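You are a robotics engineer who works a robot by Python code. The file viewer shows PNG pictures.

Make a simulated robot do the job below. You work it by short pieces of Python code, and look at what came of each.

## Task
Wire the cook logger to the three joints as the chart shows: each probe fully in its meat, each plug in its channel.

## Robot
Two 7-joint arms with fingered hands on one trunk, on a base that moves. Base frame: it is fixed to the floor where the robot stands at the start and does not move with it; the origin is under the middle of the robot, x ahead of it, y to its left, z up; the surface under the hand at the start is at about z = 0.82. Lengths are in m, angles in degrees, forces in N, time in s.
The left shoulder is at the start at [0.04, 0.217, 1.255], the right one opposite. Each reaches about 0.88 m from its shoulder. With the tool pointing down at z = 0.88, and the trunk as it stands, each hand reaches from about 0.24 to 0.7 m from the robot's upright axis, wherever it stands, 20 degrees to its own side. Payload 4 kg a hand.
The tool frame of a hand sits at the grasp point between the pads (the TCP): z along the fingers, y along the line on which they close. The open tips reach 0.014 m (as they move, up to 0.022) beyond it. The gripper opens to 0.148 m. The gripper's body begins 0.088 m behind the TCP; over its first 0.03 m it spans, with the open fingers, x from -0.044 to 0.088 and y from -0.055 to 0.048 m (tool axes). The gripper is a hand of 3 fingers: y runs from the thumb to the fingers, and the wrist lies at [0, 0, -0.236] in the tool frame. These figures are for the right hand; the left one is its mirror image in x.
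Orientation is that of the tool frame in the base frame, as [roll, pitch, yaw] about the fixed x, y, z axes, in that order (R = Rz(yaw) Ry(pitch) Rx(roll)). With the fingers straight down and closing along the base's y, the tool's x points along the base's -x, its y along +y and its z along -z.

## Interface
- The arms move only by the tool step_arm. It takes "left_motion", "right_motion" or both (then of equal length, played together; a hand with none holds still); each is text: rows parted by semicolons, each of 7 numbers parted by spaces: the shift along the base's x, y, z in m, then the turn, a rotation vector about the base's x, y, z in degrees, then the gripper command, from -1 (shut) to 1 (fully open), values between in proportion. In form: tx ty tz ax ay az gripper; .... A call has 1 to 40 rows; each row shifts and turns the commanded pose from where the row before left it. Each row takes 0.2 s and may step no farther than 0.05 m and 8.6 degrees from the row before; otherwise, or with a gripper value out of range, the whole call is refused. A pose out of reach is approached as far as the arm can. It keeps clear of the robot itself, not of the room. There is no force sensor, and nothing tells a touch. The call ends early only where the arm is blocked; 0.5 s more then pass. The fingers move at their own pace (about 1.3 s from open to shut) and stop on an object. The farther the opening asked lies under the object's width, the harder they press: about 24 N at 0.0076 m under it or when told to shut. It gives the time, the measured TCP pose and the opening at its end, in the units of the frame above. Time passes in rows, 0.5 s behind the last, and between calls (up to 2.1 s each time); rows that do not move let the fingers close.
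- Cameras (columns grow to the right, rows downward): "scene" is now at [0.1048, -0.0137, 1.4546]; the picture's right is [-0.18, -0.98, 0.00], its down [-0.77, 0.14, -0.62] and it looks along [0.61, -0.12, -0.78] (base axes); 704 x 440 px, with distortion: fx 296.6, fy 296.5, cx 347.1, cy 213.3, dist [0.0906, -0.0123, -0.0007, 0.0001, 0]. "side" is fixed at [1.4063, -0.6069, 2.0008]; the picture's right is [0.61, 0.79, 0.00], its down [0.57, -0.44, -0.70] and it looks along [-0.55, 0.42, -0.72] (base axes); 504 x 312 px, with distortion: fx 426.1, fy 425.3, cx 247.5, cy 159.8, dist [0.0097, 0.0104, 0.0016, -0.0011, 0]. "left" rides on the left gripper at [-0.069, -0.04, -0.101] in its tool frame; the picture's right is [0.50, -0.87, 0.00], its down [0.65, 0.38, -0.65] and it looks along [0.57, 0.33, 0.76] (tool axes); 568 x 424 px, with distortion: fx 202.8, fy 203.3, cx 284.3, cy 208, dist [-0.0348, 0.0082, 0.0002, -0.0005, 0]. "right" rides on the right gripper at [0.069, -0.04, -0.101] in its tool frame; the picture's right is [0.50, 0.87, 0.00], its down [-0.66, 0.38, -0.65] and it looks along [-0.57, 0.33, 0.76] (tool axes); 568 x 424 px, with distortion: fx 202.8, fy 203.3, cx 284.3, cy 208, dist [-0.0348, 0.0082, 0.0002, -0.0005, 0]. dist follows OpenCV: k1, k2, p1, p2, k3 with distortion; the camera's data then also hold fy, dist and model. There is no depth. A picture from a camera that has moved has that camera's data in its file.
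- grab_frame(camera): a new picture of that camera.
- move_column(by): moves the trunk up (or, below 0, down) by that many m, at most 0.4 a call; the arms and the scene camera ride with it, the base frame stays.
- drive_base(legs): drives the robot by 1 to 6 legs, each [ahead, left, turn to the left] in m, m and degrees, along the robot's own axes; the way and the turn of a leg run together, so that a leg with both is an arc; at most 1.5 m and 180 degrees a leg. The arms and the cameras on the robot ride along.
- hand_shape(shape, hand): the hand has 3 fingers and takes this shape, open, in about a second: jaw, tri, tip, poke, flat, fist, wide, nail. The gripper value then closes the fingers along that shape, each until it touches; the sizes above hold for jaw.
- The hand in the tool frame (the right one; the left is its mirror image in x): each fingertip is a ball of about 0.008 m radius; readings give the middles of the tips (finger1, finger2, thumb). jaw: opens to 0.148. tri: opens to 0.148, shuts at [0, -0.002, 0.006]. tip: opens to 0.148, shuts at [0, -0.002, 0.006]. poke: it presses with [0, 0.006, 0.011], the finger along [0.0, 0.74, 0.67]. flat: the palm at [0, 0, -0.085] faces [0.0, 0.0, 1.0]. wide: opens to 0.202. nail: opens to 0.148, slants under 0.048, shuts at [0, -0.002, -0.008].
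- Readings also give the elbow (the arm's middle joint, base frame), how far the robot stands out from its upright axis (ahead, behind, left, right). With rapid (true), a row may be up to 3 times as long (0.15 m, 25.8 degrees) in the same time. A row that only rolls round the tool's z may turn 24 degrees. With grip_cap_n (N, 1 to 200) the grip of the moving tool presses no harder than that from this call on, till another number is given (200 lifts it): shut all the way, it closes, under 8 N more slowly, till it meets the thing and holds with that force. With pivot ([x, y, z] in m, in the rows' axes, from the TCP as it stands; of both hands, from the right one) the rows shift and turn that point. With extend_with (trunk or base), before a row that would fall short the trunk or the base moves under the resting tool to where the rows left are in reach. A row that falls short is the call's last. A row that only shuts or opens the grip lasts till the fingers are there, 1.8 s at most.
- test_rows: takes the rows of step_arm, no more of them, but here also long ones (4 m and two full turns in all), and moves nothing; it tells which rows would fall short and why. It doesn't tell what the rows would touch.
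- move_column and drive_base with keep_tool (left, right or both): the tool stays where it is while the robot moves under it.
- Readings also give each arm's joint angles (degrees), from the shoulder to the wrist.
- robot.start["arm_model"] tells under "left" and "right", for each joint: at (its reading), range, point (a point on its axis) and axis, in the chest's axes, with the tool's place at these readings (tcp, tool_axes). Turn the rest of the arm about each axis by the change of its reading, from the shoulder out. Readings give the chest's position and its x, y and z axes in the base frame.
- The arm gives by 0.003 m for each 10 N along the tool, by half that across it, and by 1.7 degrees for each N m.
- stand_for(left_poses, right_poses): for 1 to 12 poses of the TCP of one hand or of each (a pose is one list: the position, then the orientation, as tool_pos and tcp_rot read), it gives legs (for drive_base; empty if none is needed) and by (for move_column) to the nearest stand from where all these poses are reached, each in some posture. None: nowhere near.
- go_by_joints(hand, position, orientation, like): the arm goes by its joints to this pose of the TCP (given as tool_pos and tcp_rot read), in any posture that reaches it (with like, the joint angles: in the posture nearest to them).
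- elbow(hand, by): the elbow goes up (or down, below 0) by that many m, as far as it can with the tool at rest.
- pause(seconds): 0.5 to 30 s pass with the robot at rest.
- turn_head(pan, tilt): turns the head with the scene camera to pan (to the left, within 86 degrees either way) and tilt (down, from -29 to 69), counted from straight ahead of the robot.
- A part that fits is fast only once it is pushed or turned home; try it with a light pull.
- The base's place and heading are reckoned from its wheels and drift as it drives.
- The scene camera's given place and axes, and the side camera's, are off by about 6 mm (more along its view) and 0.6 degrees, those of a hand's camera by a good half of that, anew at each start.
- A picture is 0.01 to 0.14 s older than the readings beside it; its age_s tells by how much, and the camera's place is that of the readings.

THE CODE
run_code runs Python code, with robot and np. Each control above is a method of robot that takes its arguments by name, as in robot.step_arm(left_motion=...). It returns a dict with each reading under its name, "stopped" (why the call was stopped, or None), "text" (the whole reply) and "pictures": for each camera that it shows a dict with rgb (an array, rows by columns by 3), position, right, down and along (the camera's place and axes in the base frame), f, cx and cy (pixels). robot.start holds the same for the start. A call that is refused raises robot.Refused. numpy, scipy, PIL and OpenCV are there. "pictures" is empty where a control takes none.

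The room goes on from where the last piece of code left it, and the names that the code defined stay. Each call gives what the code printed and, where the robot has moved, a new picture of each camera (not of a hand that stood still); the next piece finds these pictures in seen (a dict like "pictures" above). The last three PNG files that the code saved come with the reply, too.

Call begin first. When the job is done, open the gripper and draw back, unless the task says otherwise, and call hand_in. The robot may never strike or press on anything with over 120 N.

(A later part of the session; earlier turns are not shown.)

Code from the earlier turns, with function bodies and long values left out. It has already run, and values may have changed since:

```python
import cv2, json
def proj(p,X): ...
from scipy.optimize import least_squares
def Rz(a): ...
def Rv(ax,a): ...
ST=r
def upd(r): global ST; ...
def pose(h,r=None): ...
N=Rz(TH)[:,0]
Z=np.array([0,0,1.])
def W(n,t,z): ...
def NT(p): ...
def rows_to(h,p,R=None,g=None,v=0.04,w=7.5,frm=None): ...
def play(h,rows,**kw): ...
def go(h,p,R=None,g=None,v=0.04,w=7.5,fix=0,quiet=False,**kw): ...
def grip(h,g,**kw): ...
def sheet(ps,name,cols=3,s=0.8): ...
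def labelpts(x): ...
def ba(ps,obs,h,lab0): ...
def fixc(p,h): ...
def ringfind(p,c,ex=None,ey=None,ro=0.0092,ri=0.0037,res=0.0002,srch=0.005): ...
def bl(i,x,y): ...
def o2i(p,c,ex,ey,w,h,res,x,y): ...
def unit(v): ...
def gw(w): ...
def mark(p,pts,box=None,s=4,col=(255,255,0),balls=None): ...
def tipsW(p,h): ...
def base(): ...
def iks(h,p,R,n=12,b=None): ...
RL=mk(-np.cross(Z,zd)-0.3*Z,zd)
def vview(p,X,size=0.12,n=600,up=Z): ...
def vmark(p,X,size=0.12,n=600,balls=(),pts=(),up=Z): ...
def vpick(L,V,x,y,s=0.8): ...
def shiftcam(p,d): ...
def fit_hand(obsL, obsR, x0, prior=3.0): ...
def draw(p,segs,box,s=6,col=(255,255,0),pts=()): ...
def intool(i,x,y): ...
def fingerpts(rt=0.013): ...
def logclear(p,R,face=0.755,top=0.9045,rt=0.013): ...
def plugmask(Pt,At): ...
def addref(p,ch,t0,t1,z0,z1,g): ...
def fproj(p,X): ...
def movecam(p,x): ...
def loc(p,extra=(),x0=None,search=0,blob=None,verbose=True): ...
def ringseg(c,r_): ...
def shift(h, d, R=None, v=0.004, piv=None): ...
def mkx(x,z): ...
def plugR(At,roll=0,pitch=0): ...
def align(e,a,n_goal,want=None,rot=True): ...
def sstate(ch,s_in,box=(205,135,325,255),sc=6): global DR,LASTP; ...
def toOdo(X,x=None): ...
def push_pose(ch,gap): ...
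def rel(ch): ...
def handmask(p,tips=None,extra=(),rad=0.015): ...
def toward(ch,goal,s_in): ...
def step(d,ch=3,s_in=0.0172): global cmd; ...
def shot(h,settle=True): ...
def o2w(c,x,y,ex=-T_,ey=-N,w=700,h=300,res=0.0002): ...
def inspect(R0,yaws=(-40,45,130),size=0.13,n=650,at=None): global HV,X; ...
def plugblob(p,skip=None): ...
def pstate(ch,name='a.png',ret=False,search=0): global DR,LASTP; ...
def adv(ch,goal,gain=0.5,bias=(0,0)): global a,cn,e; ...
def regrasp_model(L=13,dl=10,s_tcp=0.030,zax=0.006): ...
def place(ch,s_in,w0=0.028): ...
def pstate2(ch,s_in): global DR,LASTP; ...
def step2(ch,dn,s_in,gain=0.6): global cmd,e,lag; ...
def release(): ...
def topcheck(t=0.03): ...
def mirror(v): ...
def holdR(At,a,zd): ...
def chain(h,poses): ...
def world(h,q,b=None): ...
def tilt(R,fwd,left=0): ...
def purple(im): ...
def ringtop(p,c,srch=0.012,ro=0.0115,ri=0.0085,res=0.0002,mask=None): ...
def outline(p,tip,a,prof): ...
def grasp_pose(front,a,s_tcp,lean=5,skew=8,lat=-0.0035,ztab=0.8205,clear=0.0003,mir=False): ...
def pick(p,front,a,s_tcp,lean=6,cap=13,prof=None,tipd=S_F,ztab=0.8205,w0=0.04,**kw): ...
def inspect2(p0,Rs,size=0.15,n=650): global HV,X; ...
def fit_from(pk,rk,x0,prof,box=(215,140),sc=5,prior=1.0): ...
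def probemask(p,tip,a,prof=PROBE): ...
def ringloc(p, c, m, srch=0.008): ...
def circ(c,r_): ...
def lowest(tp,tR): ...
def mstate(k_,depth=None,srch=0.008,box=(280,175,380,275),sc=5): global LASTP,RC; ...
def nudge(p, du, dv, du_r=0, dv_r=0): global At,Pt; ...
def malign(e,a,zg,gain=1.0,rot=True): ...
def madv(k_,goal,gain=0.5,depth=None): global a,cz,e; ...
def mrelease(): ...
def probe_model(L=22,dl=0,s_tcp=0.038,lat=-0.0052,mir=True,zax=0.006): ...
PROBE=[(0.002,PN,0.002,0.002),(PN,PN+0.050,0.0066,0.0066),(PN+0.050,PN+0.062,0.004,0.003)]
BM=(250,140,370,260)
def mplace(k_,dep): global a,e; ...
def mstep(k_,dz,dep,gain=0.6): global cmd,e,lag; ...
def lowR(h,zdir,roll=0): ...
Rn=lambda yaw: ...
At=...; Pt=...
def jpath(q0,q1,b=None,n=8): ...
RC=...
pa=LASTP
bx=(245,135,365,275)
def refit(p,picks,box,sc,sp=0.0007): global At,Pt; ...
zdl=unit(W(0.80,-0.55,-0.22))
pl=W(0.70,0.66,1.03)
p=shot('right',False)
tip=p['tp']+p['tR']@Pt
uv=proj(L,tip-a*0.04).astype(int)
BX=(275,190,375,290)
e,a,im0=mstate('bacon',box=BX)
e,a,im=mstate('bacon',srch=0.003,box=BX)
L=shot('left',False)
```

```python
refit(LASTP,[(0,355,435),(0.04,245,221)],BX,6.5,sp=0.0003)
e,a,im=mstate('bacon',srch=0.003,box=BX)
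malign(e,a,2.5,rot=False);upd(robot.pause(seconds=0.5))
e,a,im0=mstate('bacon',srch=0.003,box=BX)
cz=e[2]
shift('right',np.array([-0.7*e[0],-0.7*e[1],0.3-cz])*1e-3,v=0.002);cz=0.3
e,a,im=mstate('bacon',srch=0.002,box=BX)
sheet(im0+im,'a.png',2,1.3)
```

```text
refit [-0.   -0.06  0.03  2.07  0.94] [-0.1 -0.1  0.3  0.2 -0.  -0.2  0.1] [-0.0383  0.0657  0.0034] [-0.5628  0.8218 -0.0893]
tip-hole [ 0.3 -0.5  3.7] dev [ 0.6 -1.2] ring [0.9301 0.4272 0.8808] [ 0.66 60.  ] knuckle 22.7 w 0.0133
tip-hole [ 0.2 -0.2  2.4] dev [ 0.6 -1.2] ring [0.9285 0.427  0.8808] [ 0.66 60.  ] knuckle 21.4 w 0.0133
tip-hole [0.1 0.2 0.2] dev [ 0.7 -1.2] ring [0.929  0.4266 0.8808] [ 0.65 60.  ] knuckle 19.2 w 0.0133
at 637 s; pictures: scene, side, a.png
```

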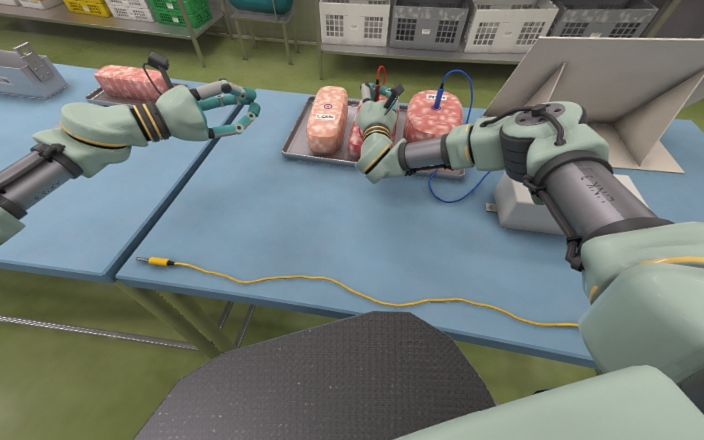

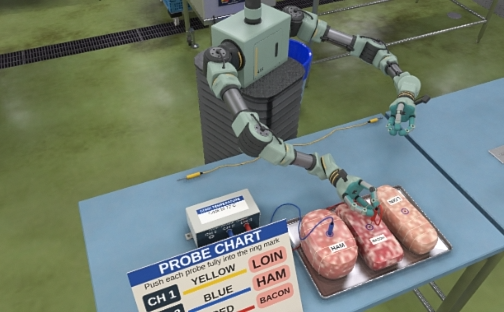

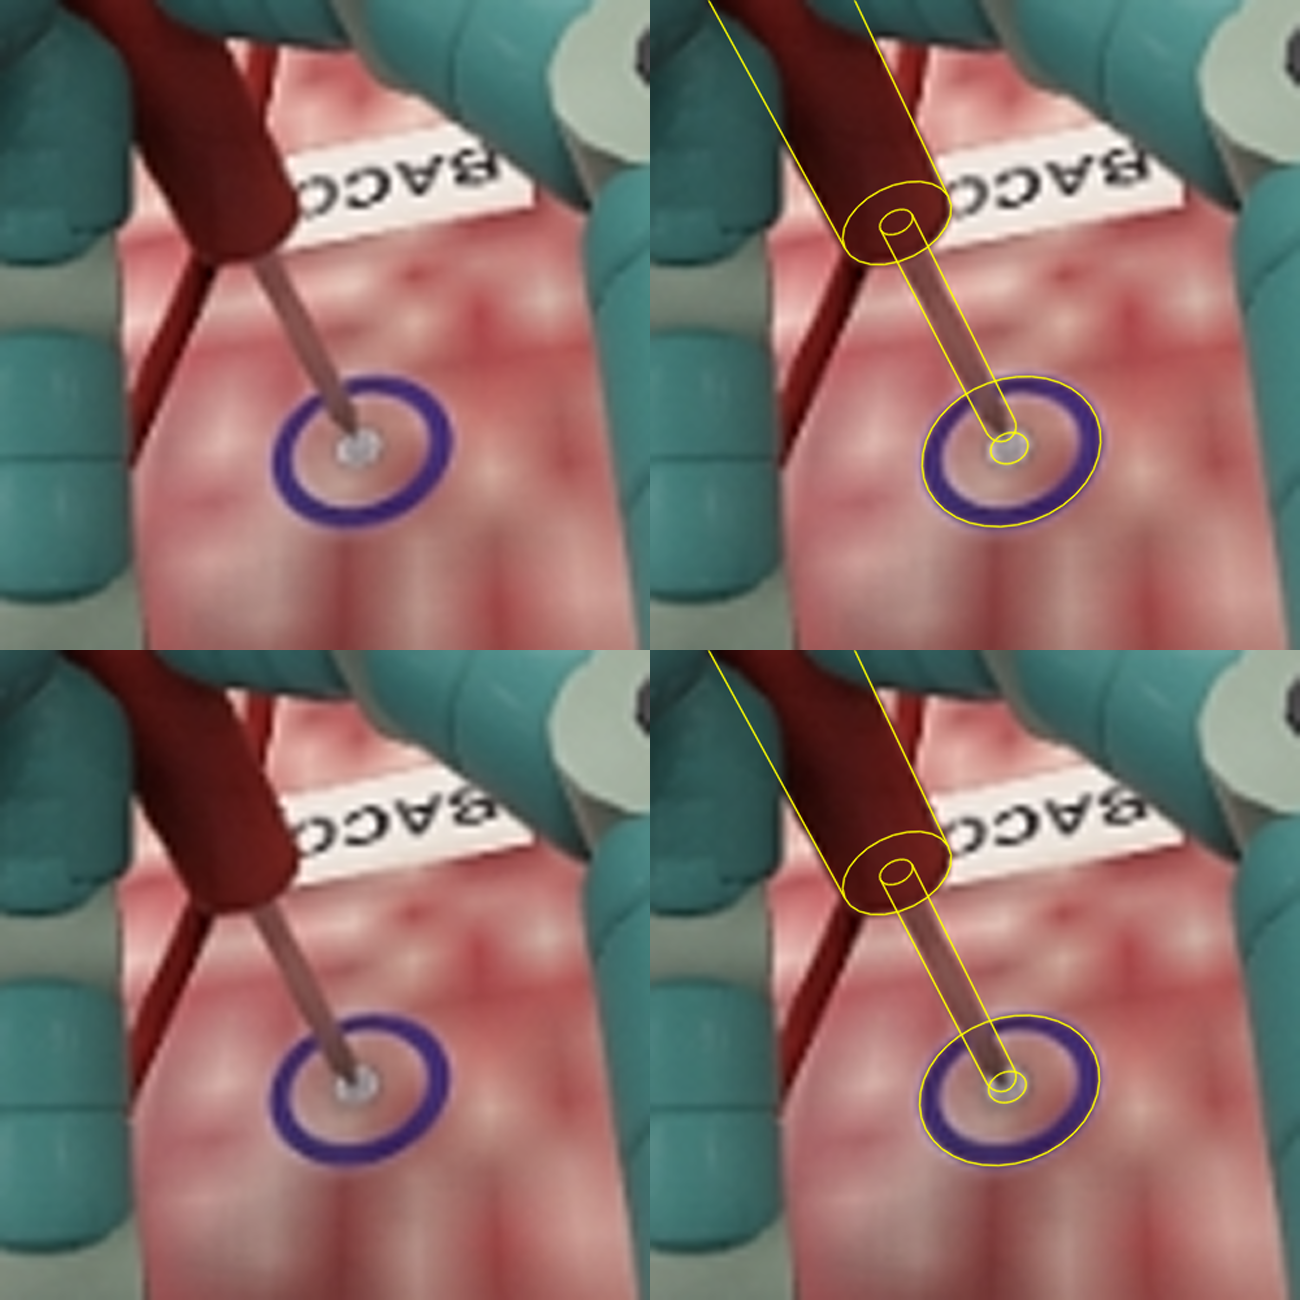

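```python
def madv(k_,goal,gain=0.5,depth=None,box=None):
    global cz,e,a
    shift('right',np.array([-gain*e[0],-gain*e[1],goal-cz])*1e-3,v=0.002);cz=goal
    e,a,im=mstate(k_,depth,srch=0.002,box=box or BX);print('    lag',round(e[2]-cz,1));return im[1]
ims=[]
for gl in (-2.5,-5,-8,-12):
    ims.append(madv('bacon',gl,0.4))
    if e[2]-cz>1.8:break
sheet(ims,'a.png',2,1.3);print(ST['right_fingertips'])
```

```text
tip-hole [ 0.5  0.  -2.8] dev [ 0.6 -1.2] ring [0.9296 0.4265 0.8808] [ 0.66 60.  ] knuckle 16.2 w 0.0133
    lag -0.3
tip-hole [-0.3 -0.  -4.3] dev [ 0.6 -1.2] ring [0.9297 0.428  0.8808] [ 0.65 53.  ] knuckle 14.6 w 0.0133
    lag 0.7
tip-hole [ 0.1 -0.2 -8.3] dev [ 0.7 -1.2] ring [0.9299 0.427  0.8808] [ 0.64 51.  ] knuckle 10.7 w 0.0133
    lag -0.3
tip-hole [  0.3  -0.4 -12.4] dev [ 0.7 -1.2] ring [0.9293 0.4285 0.8808] [ 0.65 50.  ] knuckle 6.5 w 0.0133
    lag -0.4
[[0.0141, 0.0094, 0.0057], [-0.0071, 0.0002, 0.003], [-0.0006, -0.0101, 0.0027]]
at 641 s; pictures: scene, right, side, a.png
```

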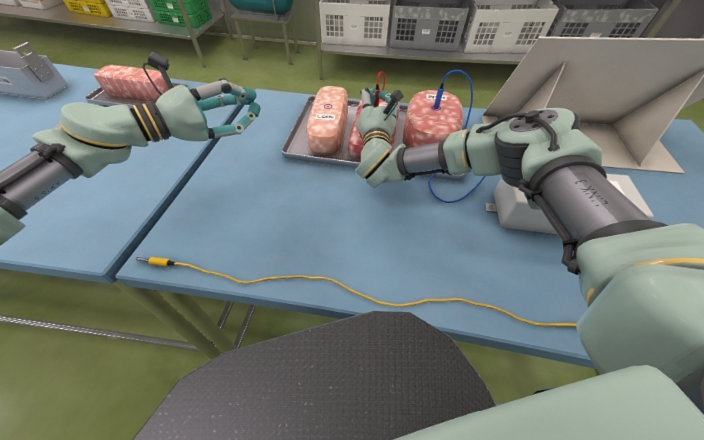

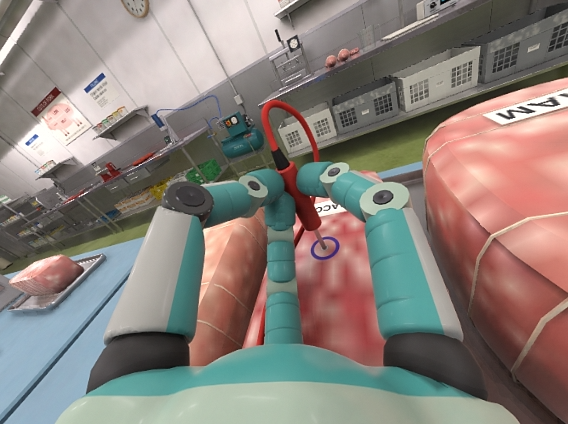

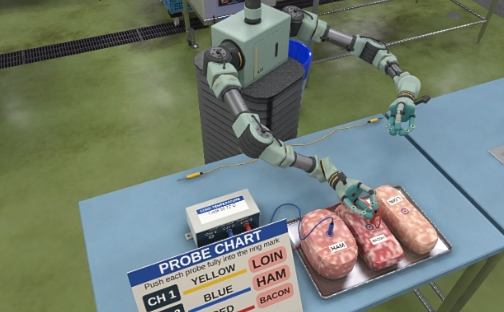

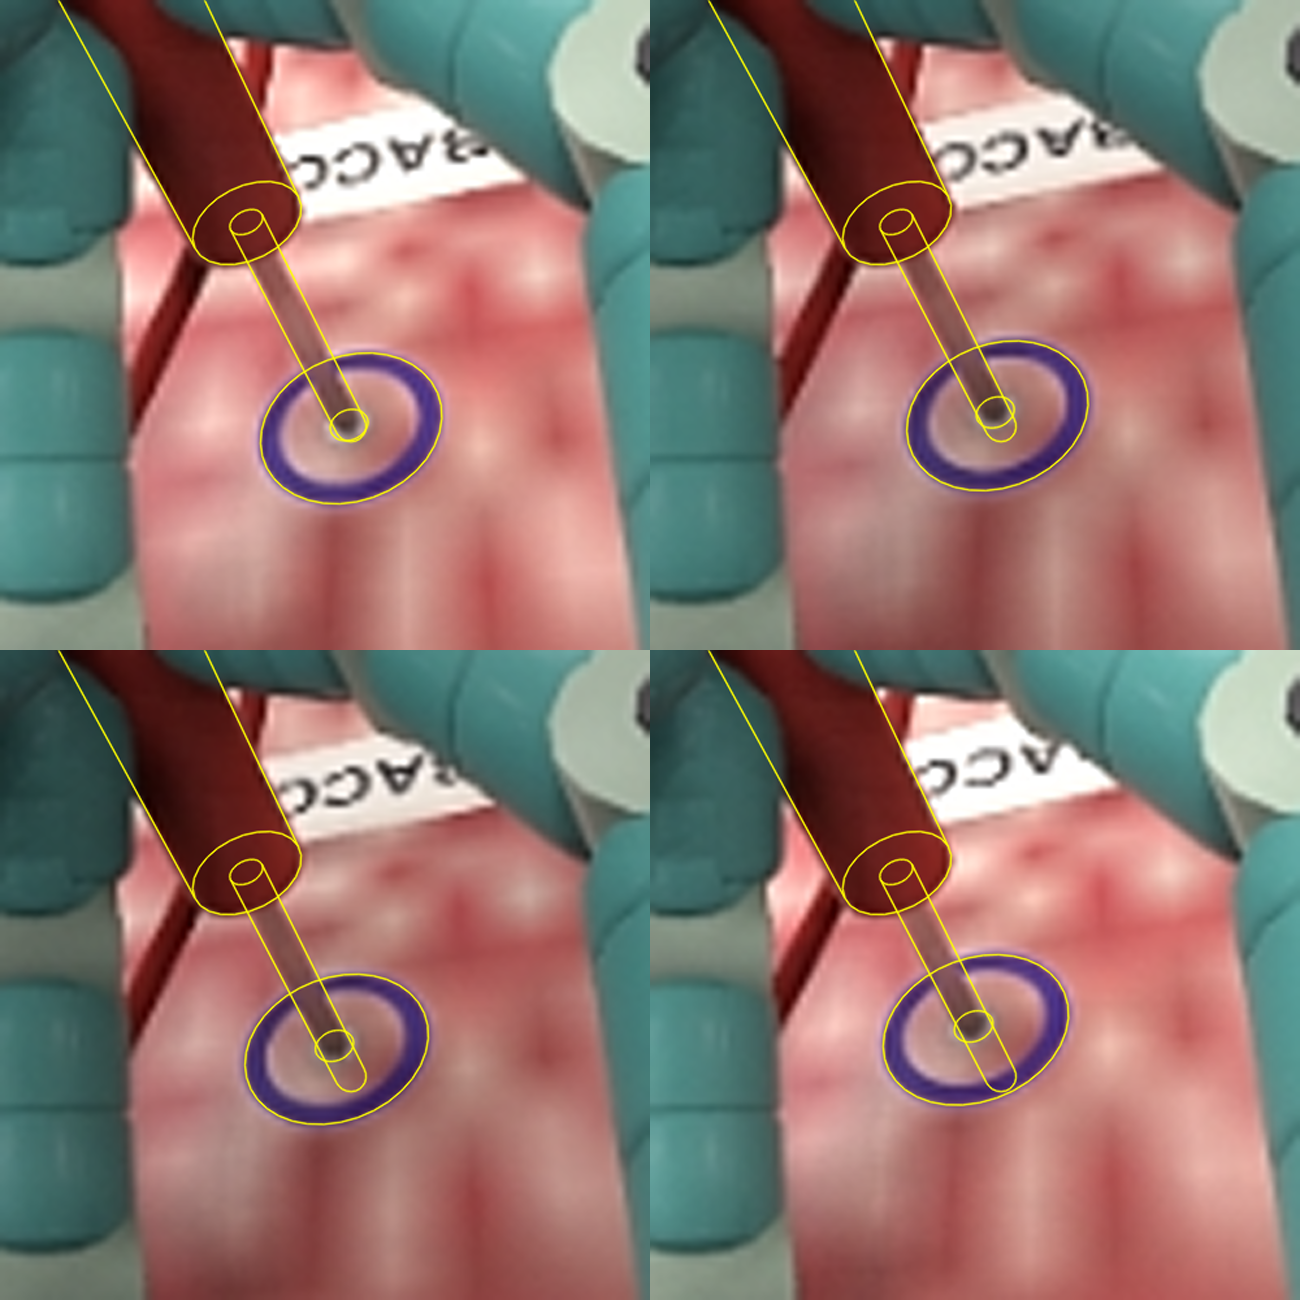

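```python
def repitch(deg):
    global Pt,At
    p0,R0=pose('right');C=Pt-At*(Pt@At-0.0);z=R0[:,2];ax=unit(np.cross(Z,z));R=Rv(ax,deg)
    d=R0@C-R@R0@C
    play('right',rows_to('right',p0+d,R@R0,v=0.002,w=1.2))
    Q=R0.T@R.T@R0;Pt=C+Q@(Pt-C);At=Q@At
    print('tool pitch',np.degrees(np.arcsin(pose('right')[1][2,2])).round(1),ST['right_fingertips'])
ims=[]
repitch(6);e,a,im=mstate('bacon',srch=0.003,box=BX);ims.append(im[1])
ims.append(madv('bacon',-16,0.4))
repitch(5);e,a,im=mstate('bacon',srch=0.003,box=BX);ims.append(im[1])
ims.append(cv2.resize(draw(LASTP,outline(LASTP,LASTP['tp']+LASTP['tR']@Pt,LASTP['tR']@At,PROBE),(235,135,365,265),4),(500,500)))
sheet(ims,'a.png',2,1.3)
```

```text
tool pitch -0.3 [[0.0141, 0.0094, 0.0057], [-0.0071, 0.0002, 0.003], [-0.0006, -0.0101, 0.0027]]
tip-hole [  0.5   0.2 -12.4] dev [ 0.7 -1. ] ring [0.9291 0.4268 0.8808] [ 0.66 50.  ] knuckle 11.6 w 0.0134
tip-hole [  0.    0.4 -14.6] dev [ 0.9 -1. ] ring [0.929  0.4266 0.8808] [ 0.67 51.  ] knuckle 9.1 w 0.0133
    lag 1.4
tool pitch -5.5 [[0.0133, 0.0084, 0.0058], [-0.0075, -0.0006, 0.0027], [-0.0006, -0.0101, 0.0027]]
tip-hole [ -1.2  -0.4 -15.7] dev [ 0.6 -1.2] ring [0.9288 0.4263 0.8808] [ 0.67 50.  ] knuckle 12.8 w 0.0132
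at 645 s; pictures: scene, right, side, a.png
```

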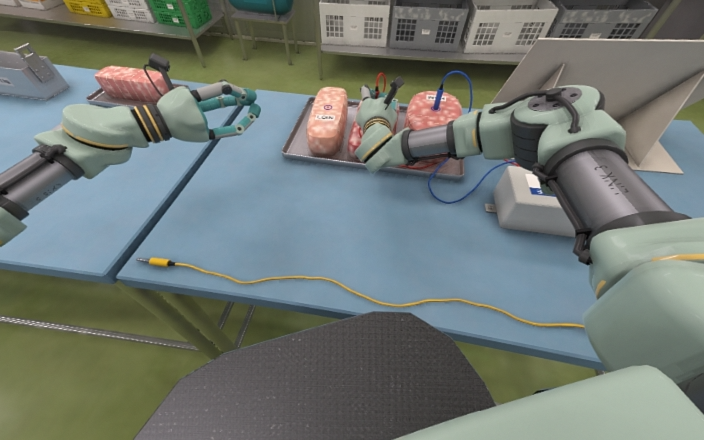

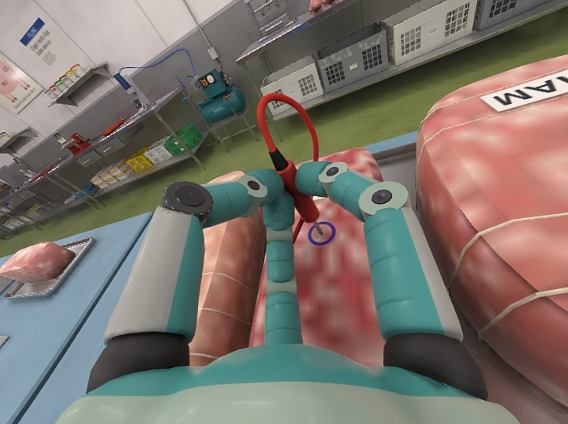

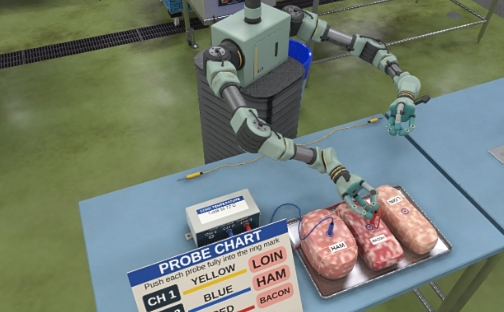

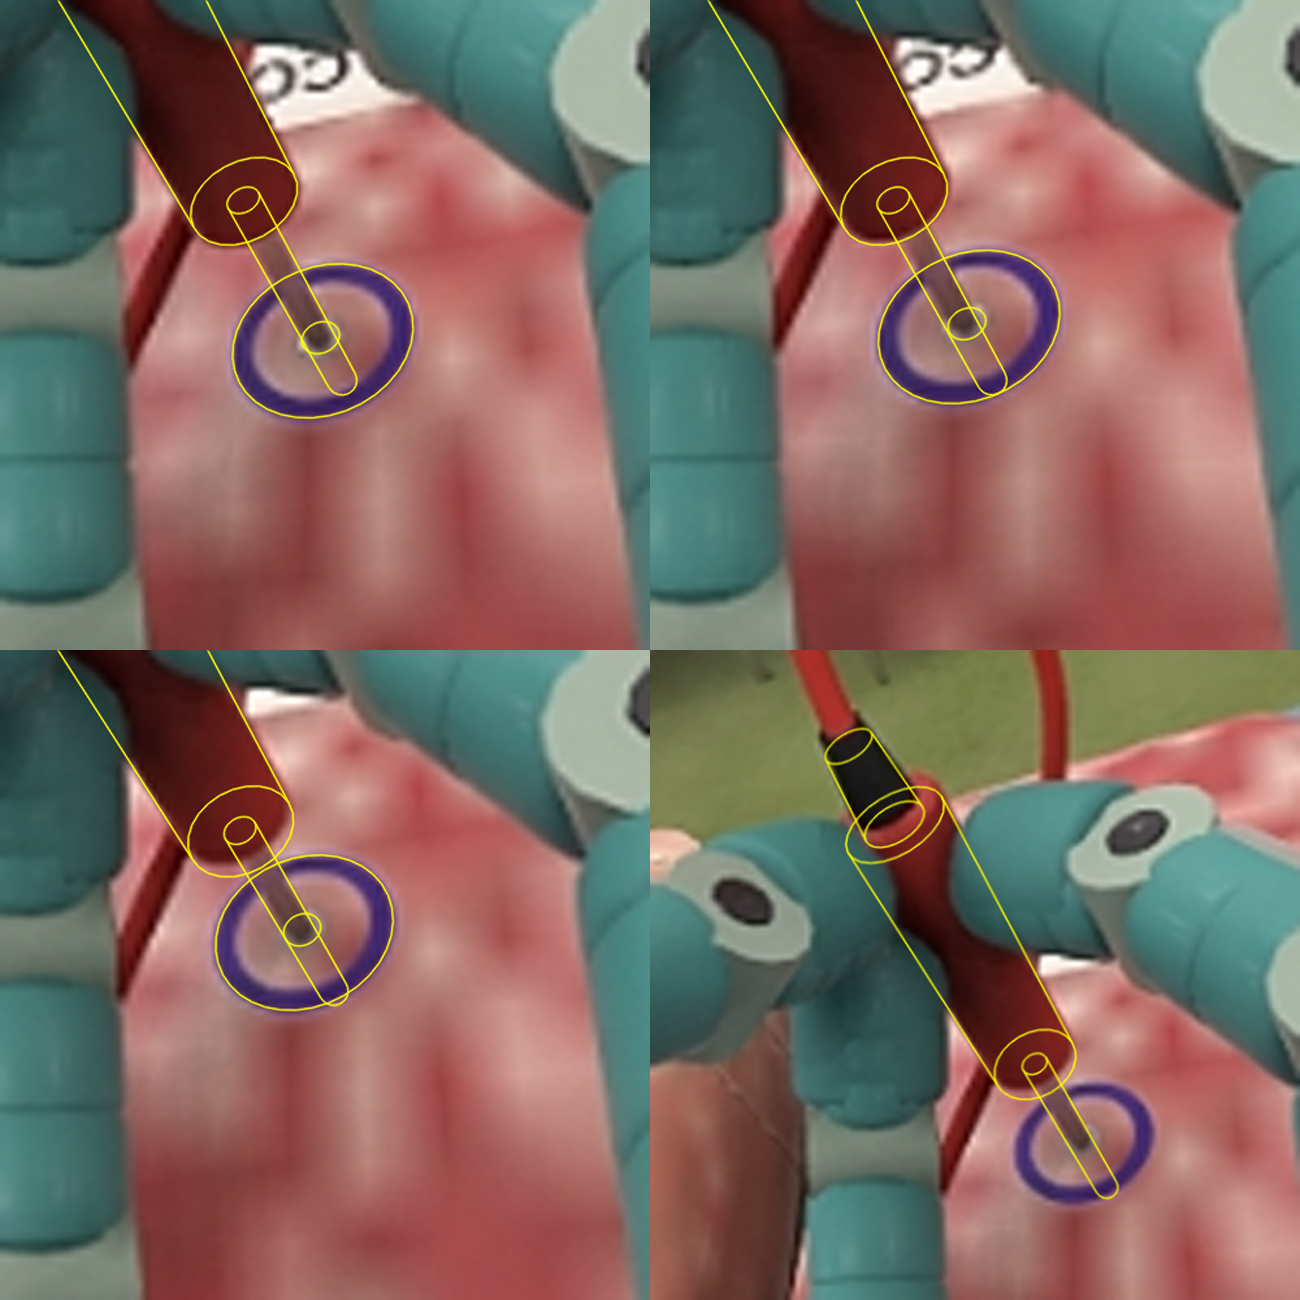

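```python
f=lambda x,y:((x-650)/1.3*520/500,(y-650)/1.3*520/500)
refit(LASTP,[(0.04,*f(1034,1056)),(0.09,*f(892,808)),(0.102,*f(843,729))],(235,135),4,sp=0.002)
e,a,im=mstate('bacon',srch=0.002,box=BX);cz=e[2]
ims=[im[1]]
for k in range(3):
    ims.append(madv('bacon',cz-2.5,0.3))
    if e[2]-cz>3:break
sheet(ims,'a.png',2,1.3);print(ST['right_fingertips'])
```

```text
refit [ 1.14 -0.99  0.75  0.56 -1.97] [ 0.2 -0.  -0.7  0.3  0.5 -0.1  0.6 -0.5  0.4] [-0.0369  0.065   0.0171] [-0.5585  0.8254  0.0827]
tip-hole [ -1.7  -1.5 -14.3] dev [-0.5 -1.7] ring [0.9288 0.4265 0.8808] [ 0.66 51.  ] knuckle 12.8 w 0.0132
tip-hole [ -0.6  -1.  -14.8] dev [-0.4 -1.7] ring [0.9289 0.4261 0.8808] [ 0.67 50.  ] knuckle 12.3 w 0.0134
    lag 2.0
tip-hole [ -0.6  -0.3 -17.5] dev [-0.4 -1.6] ring [0.9282 0.4272 0.8808] [ 0.67 52.  ] knuckle 9.5 w 0.0131
    lag 1.8
tip-hole [ -0.4  -0.5 -18.2] dev [-0.3 -1.6] ring [0.9287 0.4267 0.8808] [ 0.67 51.  ] knuckle 8.8 w 0.0141
    lag 3.6
[[0.0164, 0.0062, 0.006], [-0.0077, -0.0006, 0.0034], [0.0, -0.0121, 0.004]]
at 647 s; pictures: scene, right, side, a.png
```

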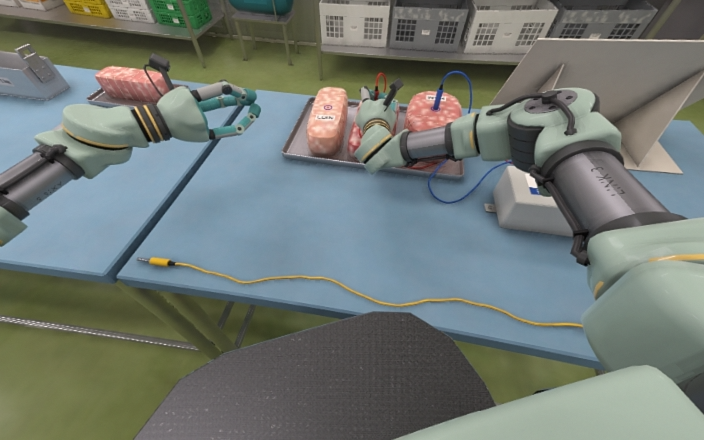

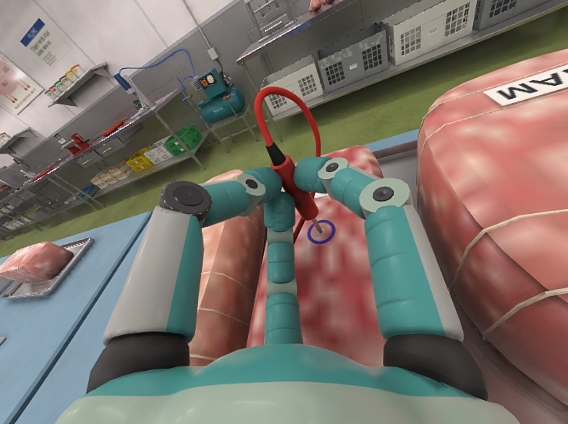

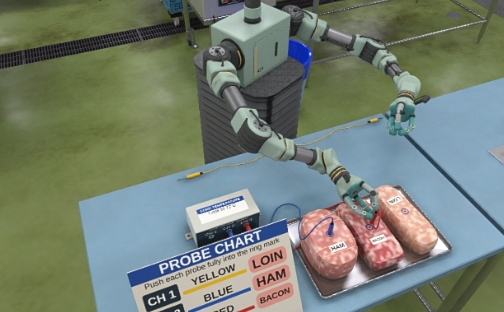

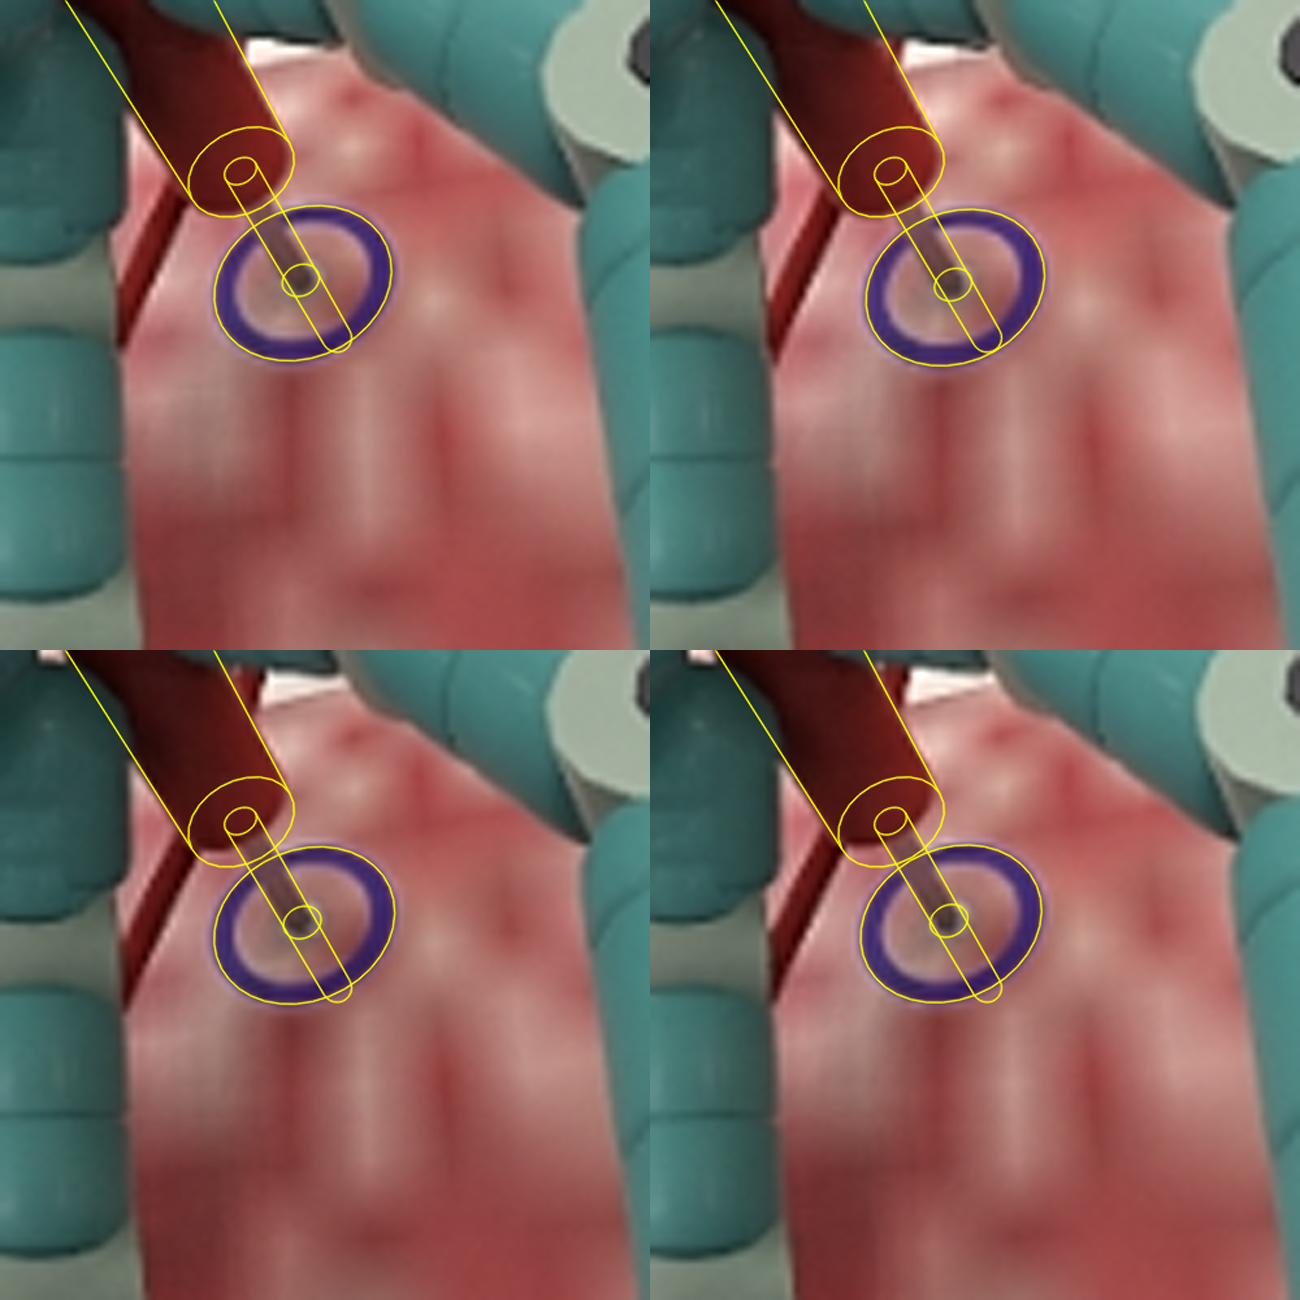

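```python
shift('right',[0,0,0.0035],v=0.002)
grip('right',gw(0.022));grip('right',gw(0.03))
p=shot('right');bx=(235,125,365,265)
im1=draw(p,outline(p,RC-Z*0.0145,-Z,PROBE)+[circ(RC,0.012)],bx,5)
L=shot('left',False);uv=proj(L,RC+Z*0.04).astype(int)
im2=cv2.resize(draw(L,outline(L,RC-Z*0.0145,-Z,PROBE),(uv[0]-65,uv[1]-70,uv[0]+65,uv[1]+70),5),(650,700))
sheet([im1,im2],'a.png',2,1)
```

```text
right jaw w 0.0222 [[0.0166, 0.0105, 0.0066], [-0.0167, 0.0097, 0.006], [-0.0006, -0.0192, 0.0058]]
right jaw w 0.0308 [[0.0198, 0.0129, 0.0047], [-0.0199, 0.0109, 0.0067], [0.0, -0.0228, 0.0057]]
at 650 s; pictures: scene, right, side, a.png
```

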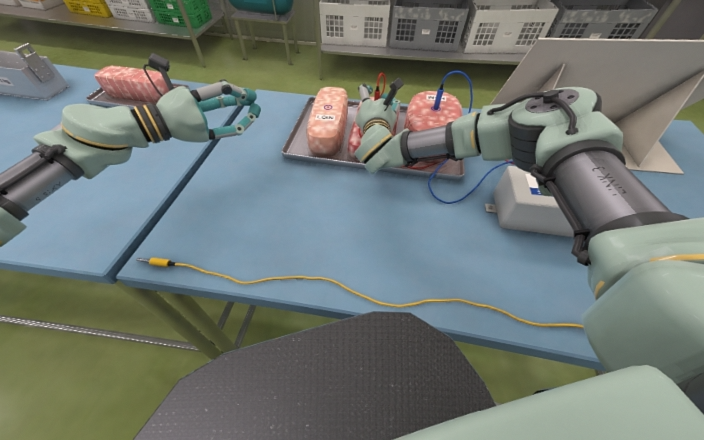

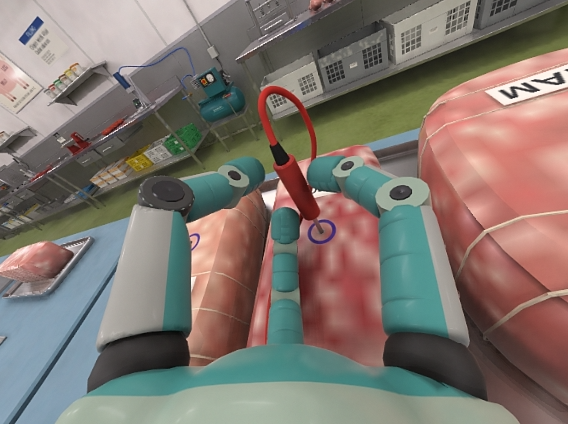

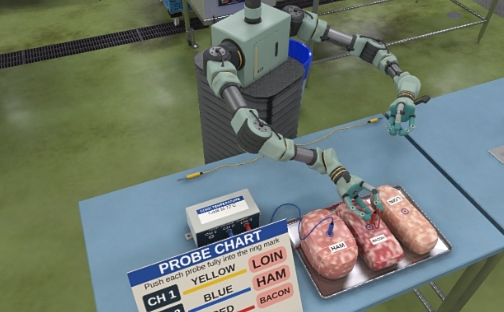

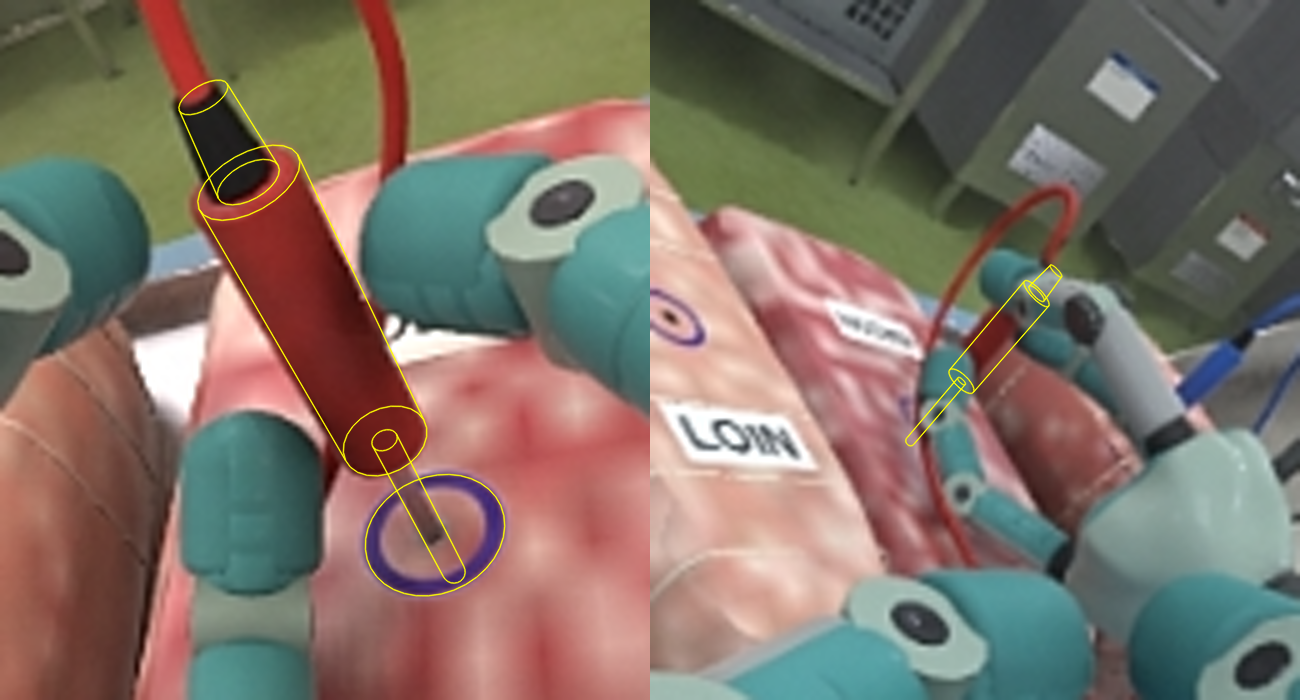

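```python
Pt,At=probe_model(22,0,0.037,zax=0.0055);RB2=holdR(At,-Z,Rz(8)@N);dep=0.0147
pg=RC-Z*dep-RB2@Pt
z=pose('right')[1][:,2];shift('right',NT(-0.008*z+Z*0.002),v=0.004)
go('right',pg-0.014*RB2[:,2],RB2,g=gw(0.03),v=0.006,w=3)
go('right',pg-0.004*RB2[:,2],RB2,v=0.004)
im=mplace('bacon',dep);print(ST['right_fingertips'],NT(np.array(ST['right_elbow'])))
sheet([im],'a.png',1,1.5)
```

```text
right at NT [0.9088 0.4291 0.9498] err mm [1.3 0.2 0.6] deg [-0.   0.1  0.1] w 0.0312 q [91.3, 33.1, -110.4, 85.2, 38.7, -74.5, -87.3]
right at NT [0.9177 0.4316 0.9467] err mm [ 1.6 -1.  -0.1] deg [-0.   0.1 -0. ] w 0.0312 q [90.9, 32.2, -110.5, 82.0, 38.0, -71.8, -88.6]
tip-hole [ -4.4   0.8 -13.6] dev [0.1 0.1] ring [0.9291 0.427  0.8808] [ 0.71 46.  ] knuckle 32.9 w 0.0312
tip-hole [ -0.2  -0.8 -15.1] dev [0.1 0.1] ring [0.9293 0.427  0.8808] [ 0.71 44.  ] knuckle 31.4 w 0.0312
[[0.0205, 0.0125, 0.0062], [-0.02, 0.0114, 0.0052], [0.0, -0.0228, 0.0057]] [0.5962 0.1546 1.1295]
at 655 s; pictures: scene, right, side, a.png
```

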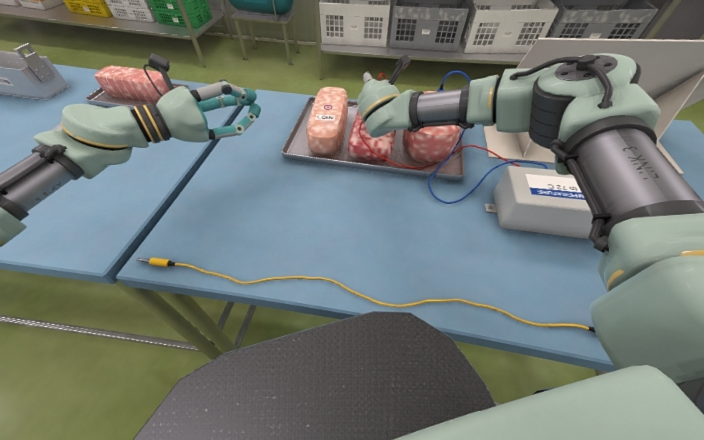

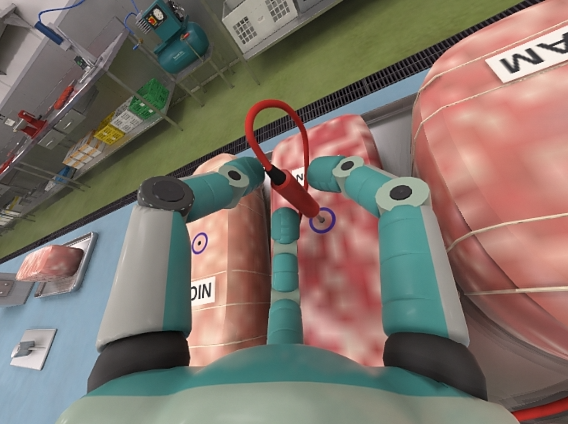

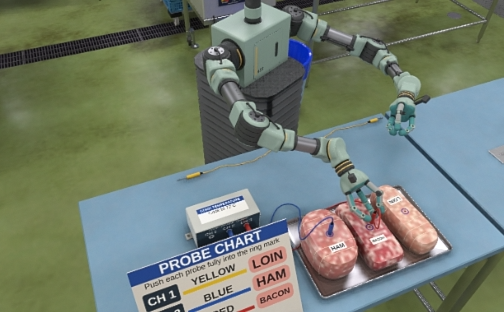

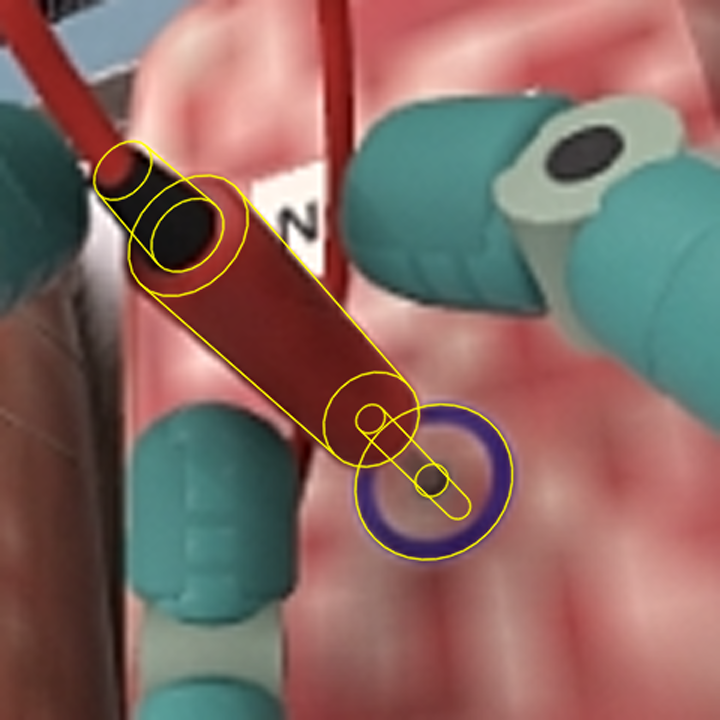

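```python
shift('right',[0,0.0008,0],v=0.002)
e,a,im=mstate('bacon',dep,srch=0.001,box=BM,sc=4);cmd=e.copy()
grip('right',-1,grip_cap_n=20);upd(robot.pause(seconds=0.5))
e,a,im=mstate('bacon',dep,srch=0.001,box=BM,sc=4);lag=e-cmd;print(lag,ST['right_fingertips'])
def mstep2(k_,dz,gain=0.5):
    global cmd,lag,e
    d_=np.array([gain*lag[0],gain*lag[1],dz]);shift('right',d_*1e-3,v=0.0015);cmd=cmd+d_
    e,a,im=mstate(k_,None,srch=0.001,box=BM,sc=4);lag=e-cmd;print('     lag',lag.round(1),ST['right_fingertips']);return im[1]
ims=[im[1]]
for k in range(5):
    ims.append(mstep2('bacon',-2))
    if lag[2]>4.5:break
sheet(ims,'a.png',3,1)
```

```text
tip-hole [  0.    0.6 -14.5] dev [0.1 0.1] ring [0.9293 0.4268 0.8808] [ 0.71 45.  ] knuckle 32.0 w 0.0312
right jaw w 0.0151 [[0.0137, 0.008, 0.0044], [-0.0066, 0.0008, 0.0007], [0.0006, -0.0087, 0.0026]]
tip-hole [  0.5   0.3 -14.4] dev [0.1 0.1] ring [0.9291 0.4268 0.8808] [ 0.71 44.  ] knuckle 32.1 w 0.0147
[ 0.524  -0.2378  0.0943] [[0.0137, 0.008, 0.0044], [-0.0066, 0.0008, 0.0007], [0.0006, -0.0087, 0.0026]]
tip-hole [  0.7   0.4 -14.7] dev [0.1 0.2] ring [0.9292 0.4272 0.8808] [ 0.71 46.  ] knuckle 31.7 w 0.0147
     lag [ 0.4 -0.   1.7] [[0.0137, 0.008, 0.0044], [-0.0062, 0.0006, 0.0015], [0.0006, -0.0087, 0.0026]]
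tip-hole [  1.1  -0.1 -18.5] dev [0.  0.2] ring [0.9289 0.4267 0.8808] [ 0.73 38.  ] knuckle 28.1 w 0.0147
     lag [ 0.6 -0.5 -0.1] [[0.0137, 0.008, 0.0044], [-0.006, 0.0, 0.001], [0.0006, -0.0087, 0.0026]]
tip-hole [  1.3  -0.3 -21.1] dev [0.1 0.2] ring [0.9291 0.427  0.8808] [ 0.72 36.  ] knuckle 25.4 w 0.0147
     lag [ 0.5 -0.5 -0.7] [[0.0137, 0.008, 0.0044], [-0.006, 0.0, 0.001], [0.0006, -0.0087, 0.0026]]
tip-hole [  1.7  -0.6 -22.2] dev [0.2 0.2] ring [0.9291 0.4268 0.8808] [ 0.75 36.  ] knuckle 24.2 w 0.0147
     lag [ 0.6 -0.6  0.3] [[0.0137, 0.008, 0.0044], [-0.0061, 0.0001, 0.001], [0.0006, -0.0087, 0.0026]]
tip-hole [  2.   -0.6 -23.4] dev [0.2 0.2] ring [0.9291 0.4276 0.8808] [ 0.74 35.  ] knuckle 23.0 w 0.0147
     lag [ 0.6 -0.3  1.1] [[0.0137, 0.008, 0.0044], [-0.0063, -0.0006, 0.0008], [0.0006, -0.0087, 0.0026]]
at 661 s; pictures: scene, right, side, a.png
```

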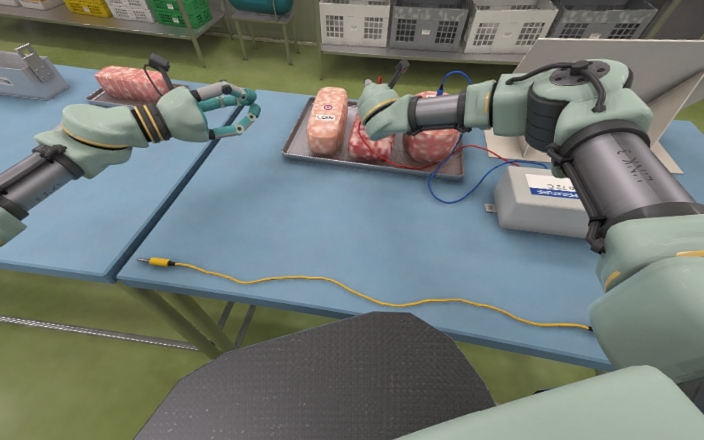

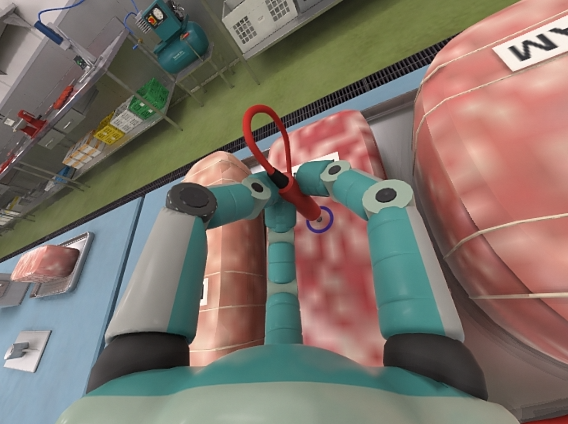

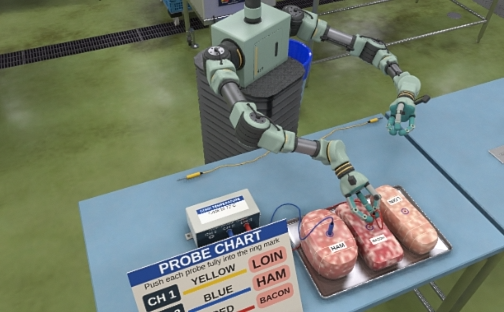

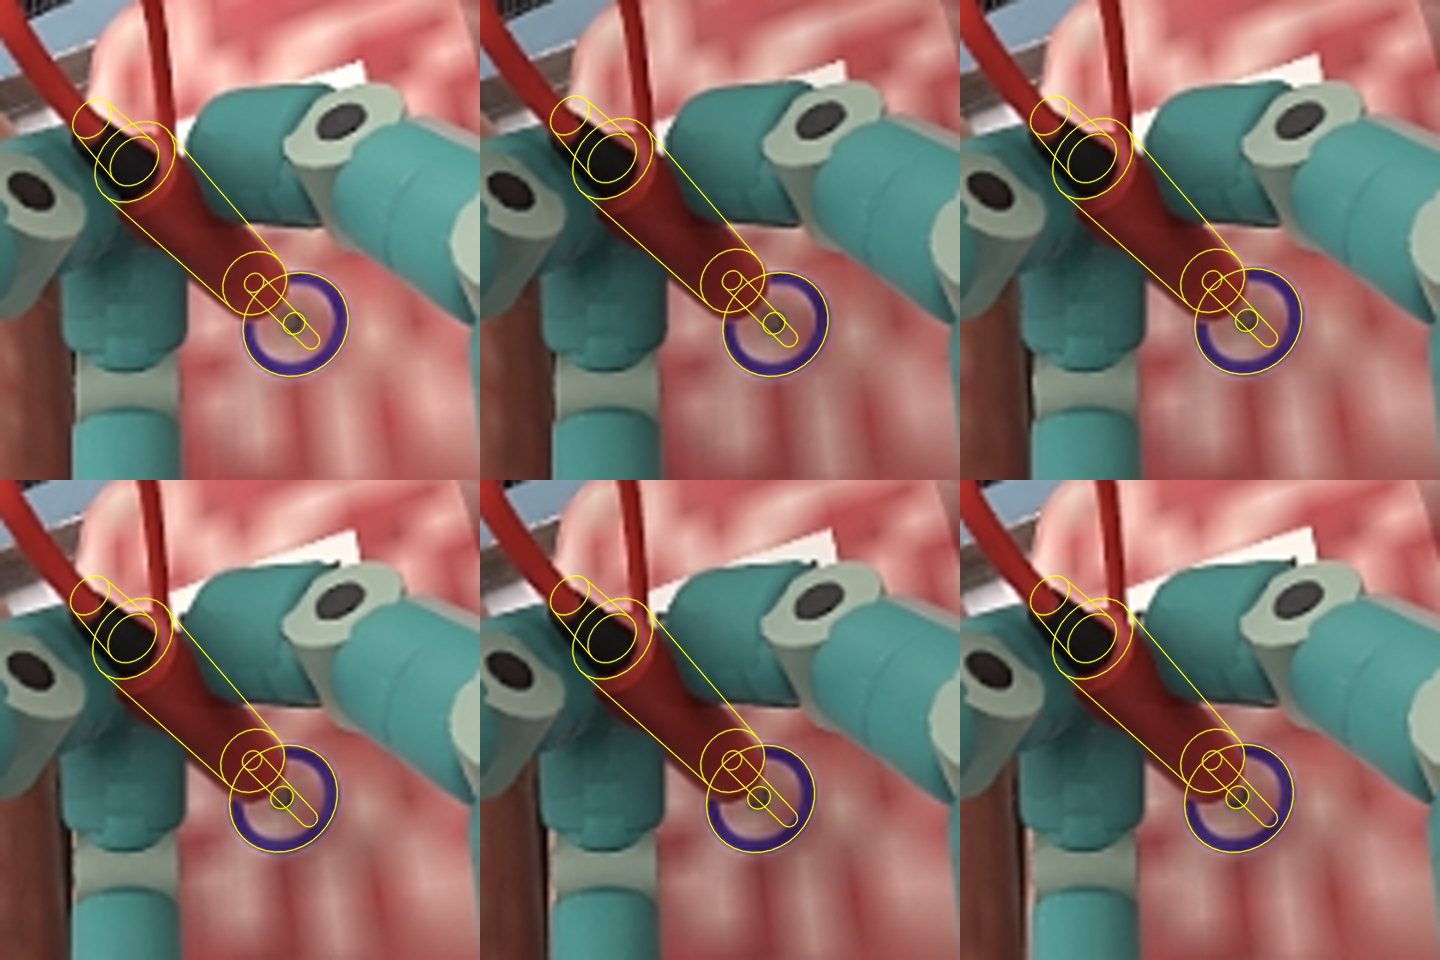

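```python
shift('right',[-0.001,0.0004,0],v=0.002);cmd=cmd+[-1,0.4,0]
ims=[]
for k in range(9):
    ims.append(mstep2('bacon',-2.5 if e[2]>-33 else -1.5,0))
    if lag[2]>4.8:break
sheet(ims[-6:],'a.png',3,1)
```

```text
tip-hole [  1.5  -0.5 -23.4] dev [0.4 0.2] ring [0.9288 0.4273 0.8808] [ 0.73 37.  ] knuckle 22.8 w 0.0147
     lag [ 1.1 -0.6  3.5] [[0.0138, 0.0073, 0.0045], [-0.0063, -0.0006, 0.0008], [0.0006, -0.0087, 0.0026]]
tip-hole [  1.5  -0.3 -25.7] dev [0.4 0.2] ring [0.9288 0.4271 0.8808] [ 0.74 37.  ] knuckle 20.5 w 0.0151
     lag [ 1.2 -0.4  3.7] [[0.0147, 0.0065, 0.0046], [-0.0054, -0.0013, 0.0013], [-0.0002, -0.0092, 0.0027]]
tip-hole [  1.2  -0.2 -28.5] dev [0.4 0.3] ring [0.9296 0.4275 0.8808] [ 0.75 33.  ] knuckle 17.8 w 0.0151
     lag [ 0.9 -0.3  3.5] [[0.0153, 0.0066, 0.0048], [-0.0054, -0.0013, 0.0013], [-0.0002, -0.0092, 0.0027]]
tip-hole [  1.2  -0.2 -29.2] dev [0.5 0.3] ring [0.9292 0.4272 0.8808] [ 0.75 35.  ] knuckle 16.9 w 0.0151
     lag [ 0.8 -0.2  5.3] [[0.0153, 0.0066, 0.0048], [-0.0054, -0.0013, 0.0013], [-0.0002, -0.0092, 0.0027]]
at 665 s; pictures: scene, right, side, a.png
```

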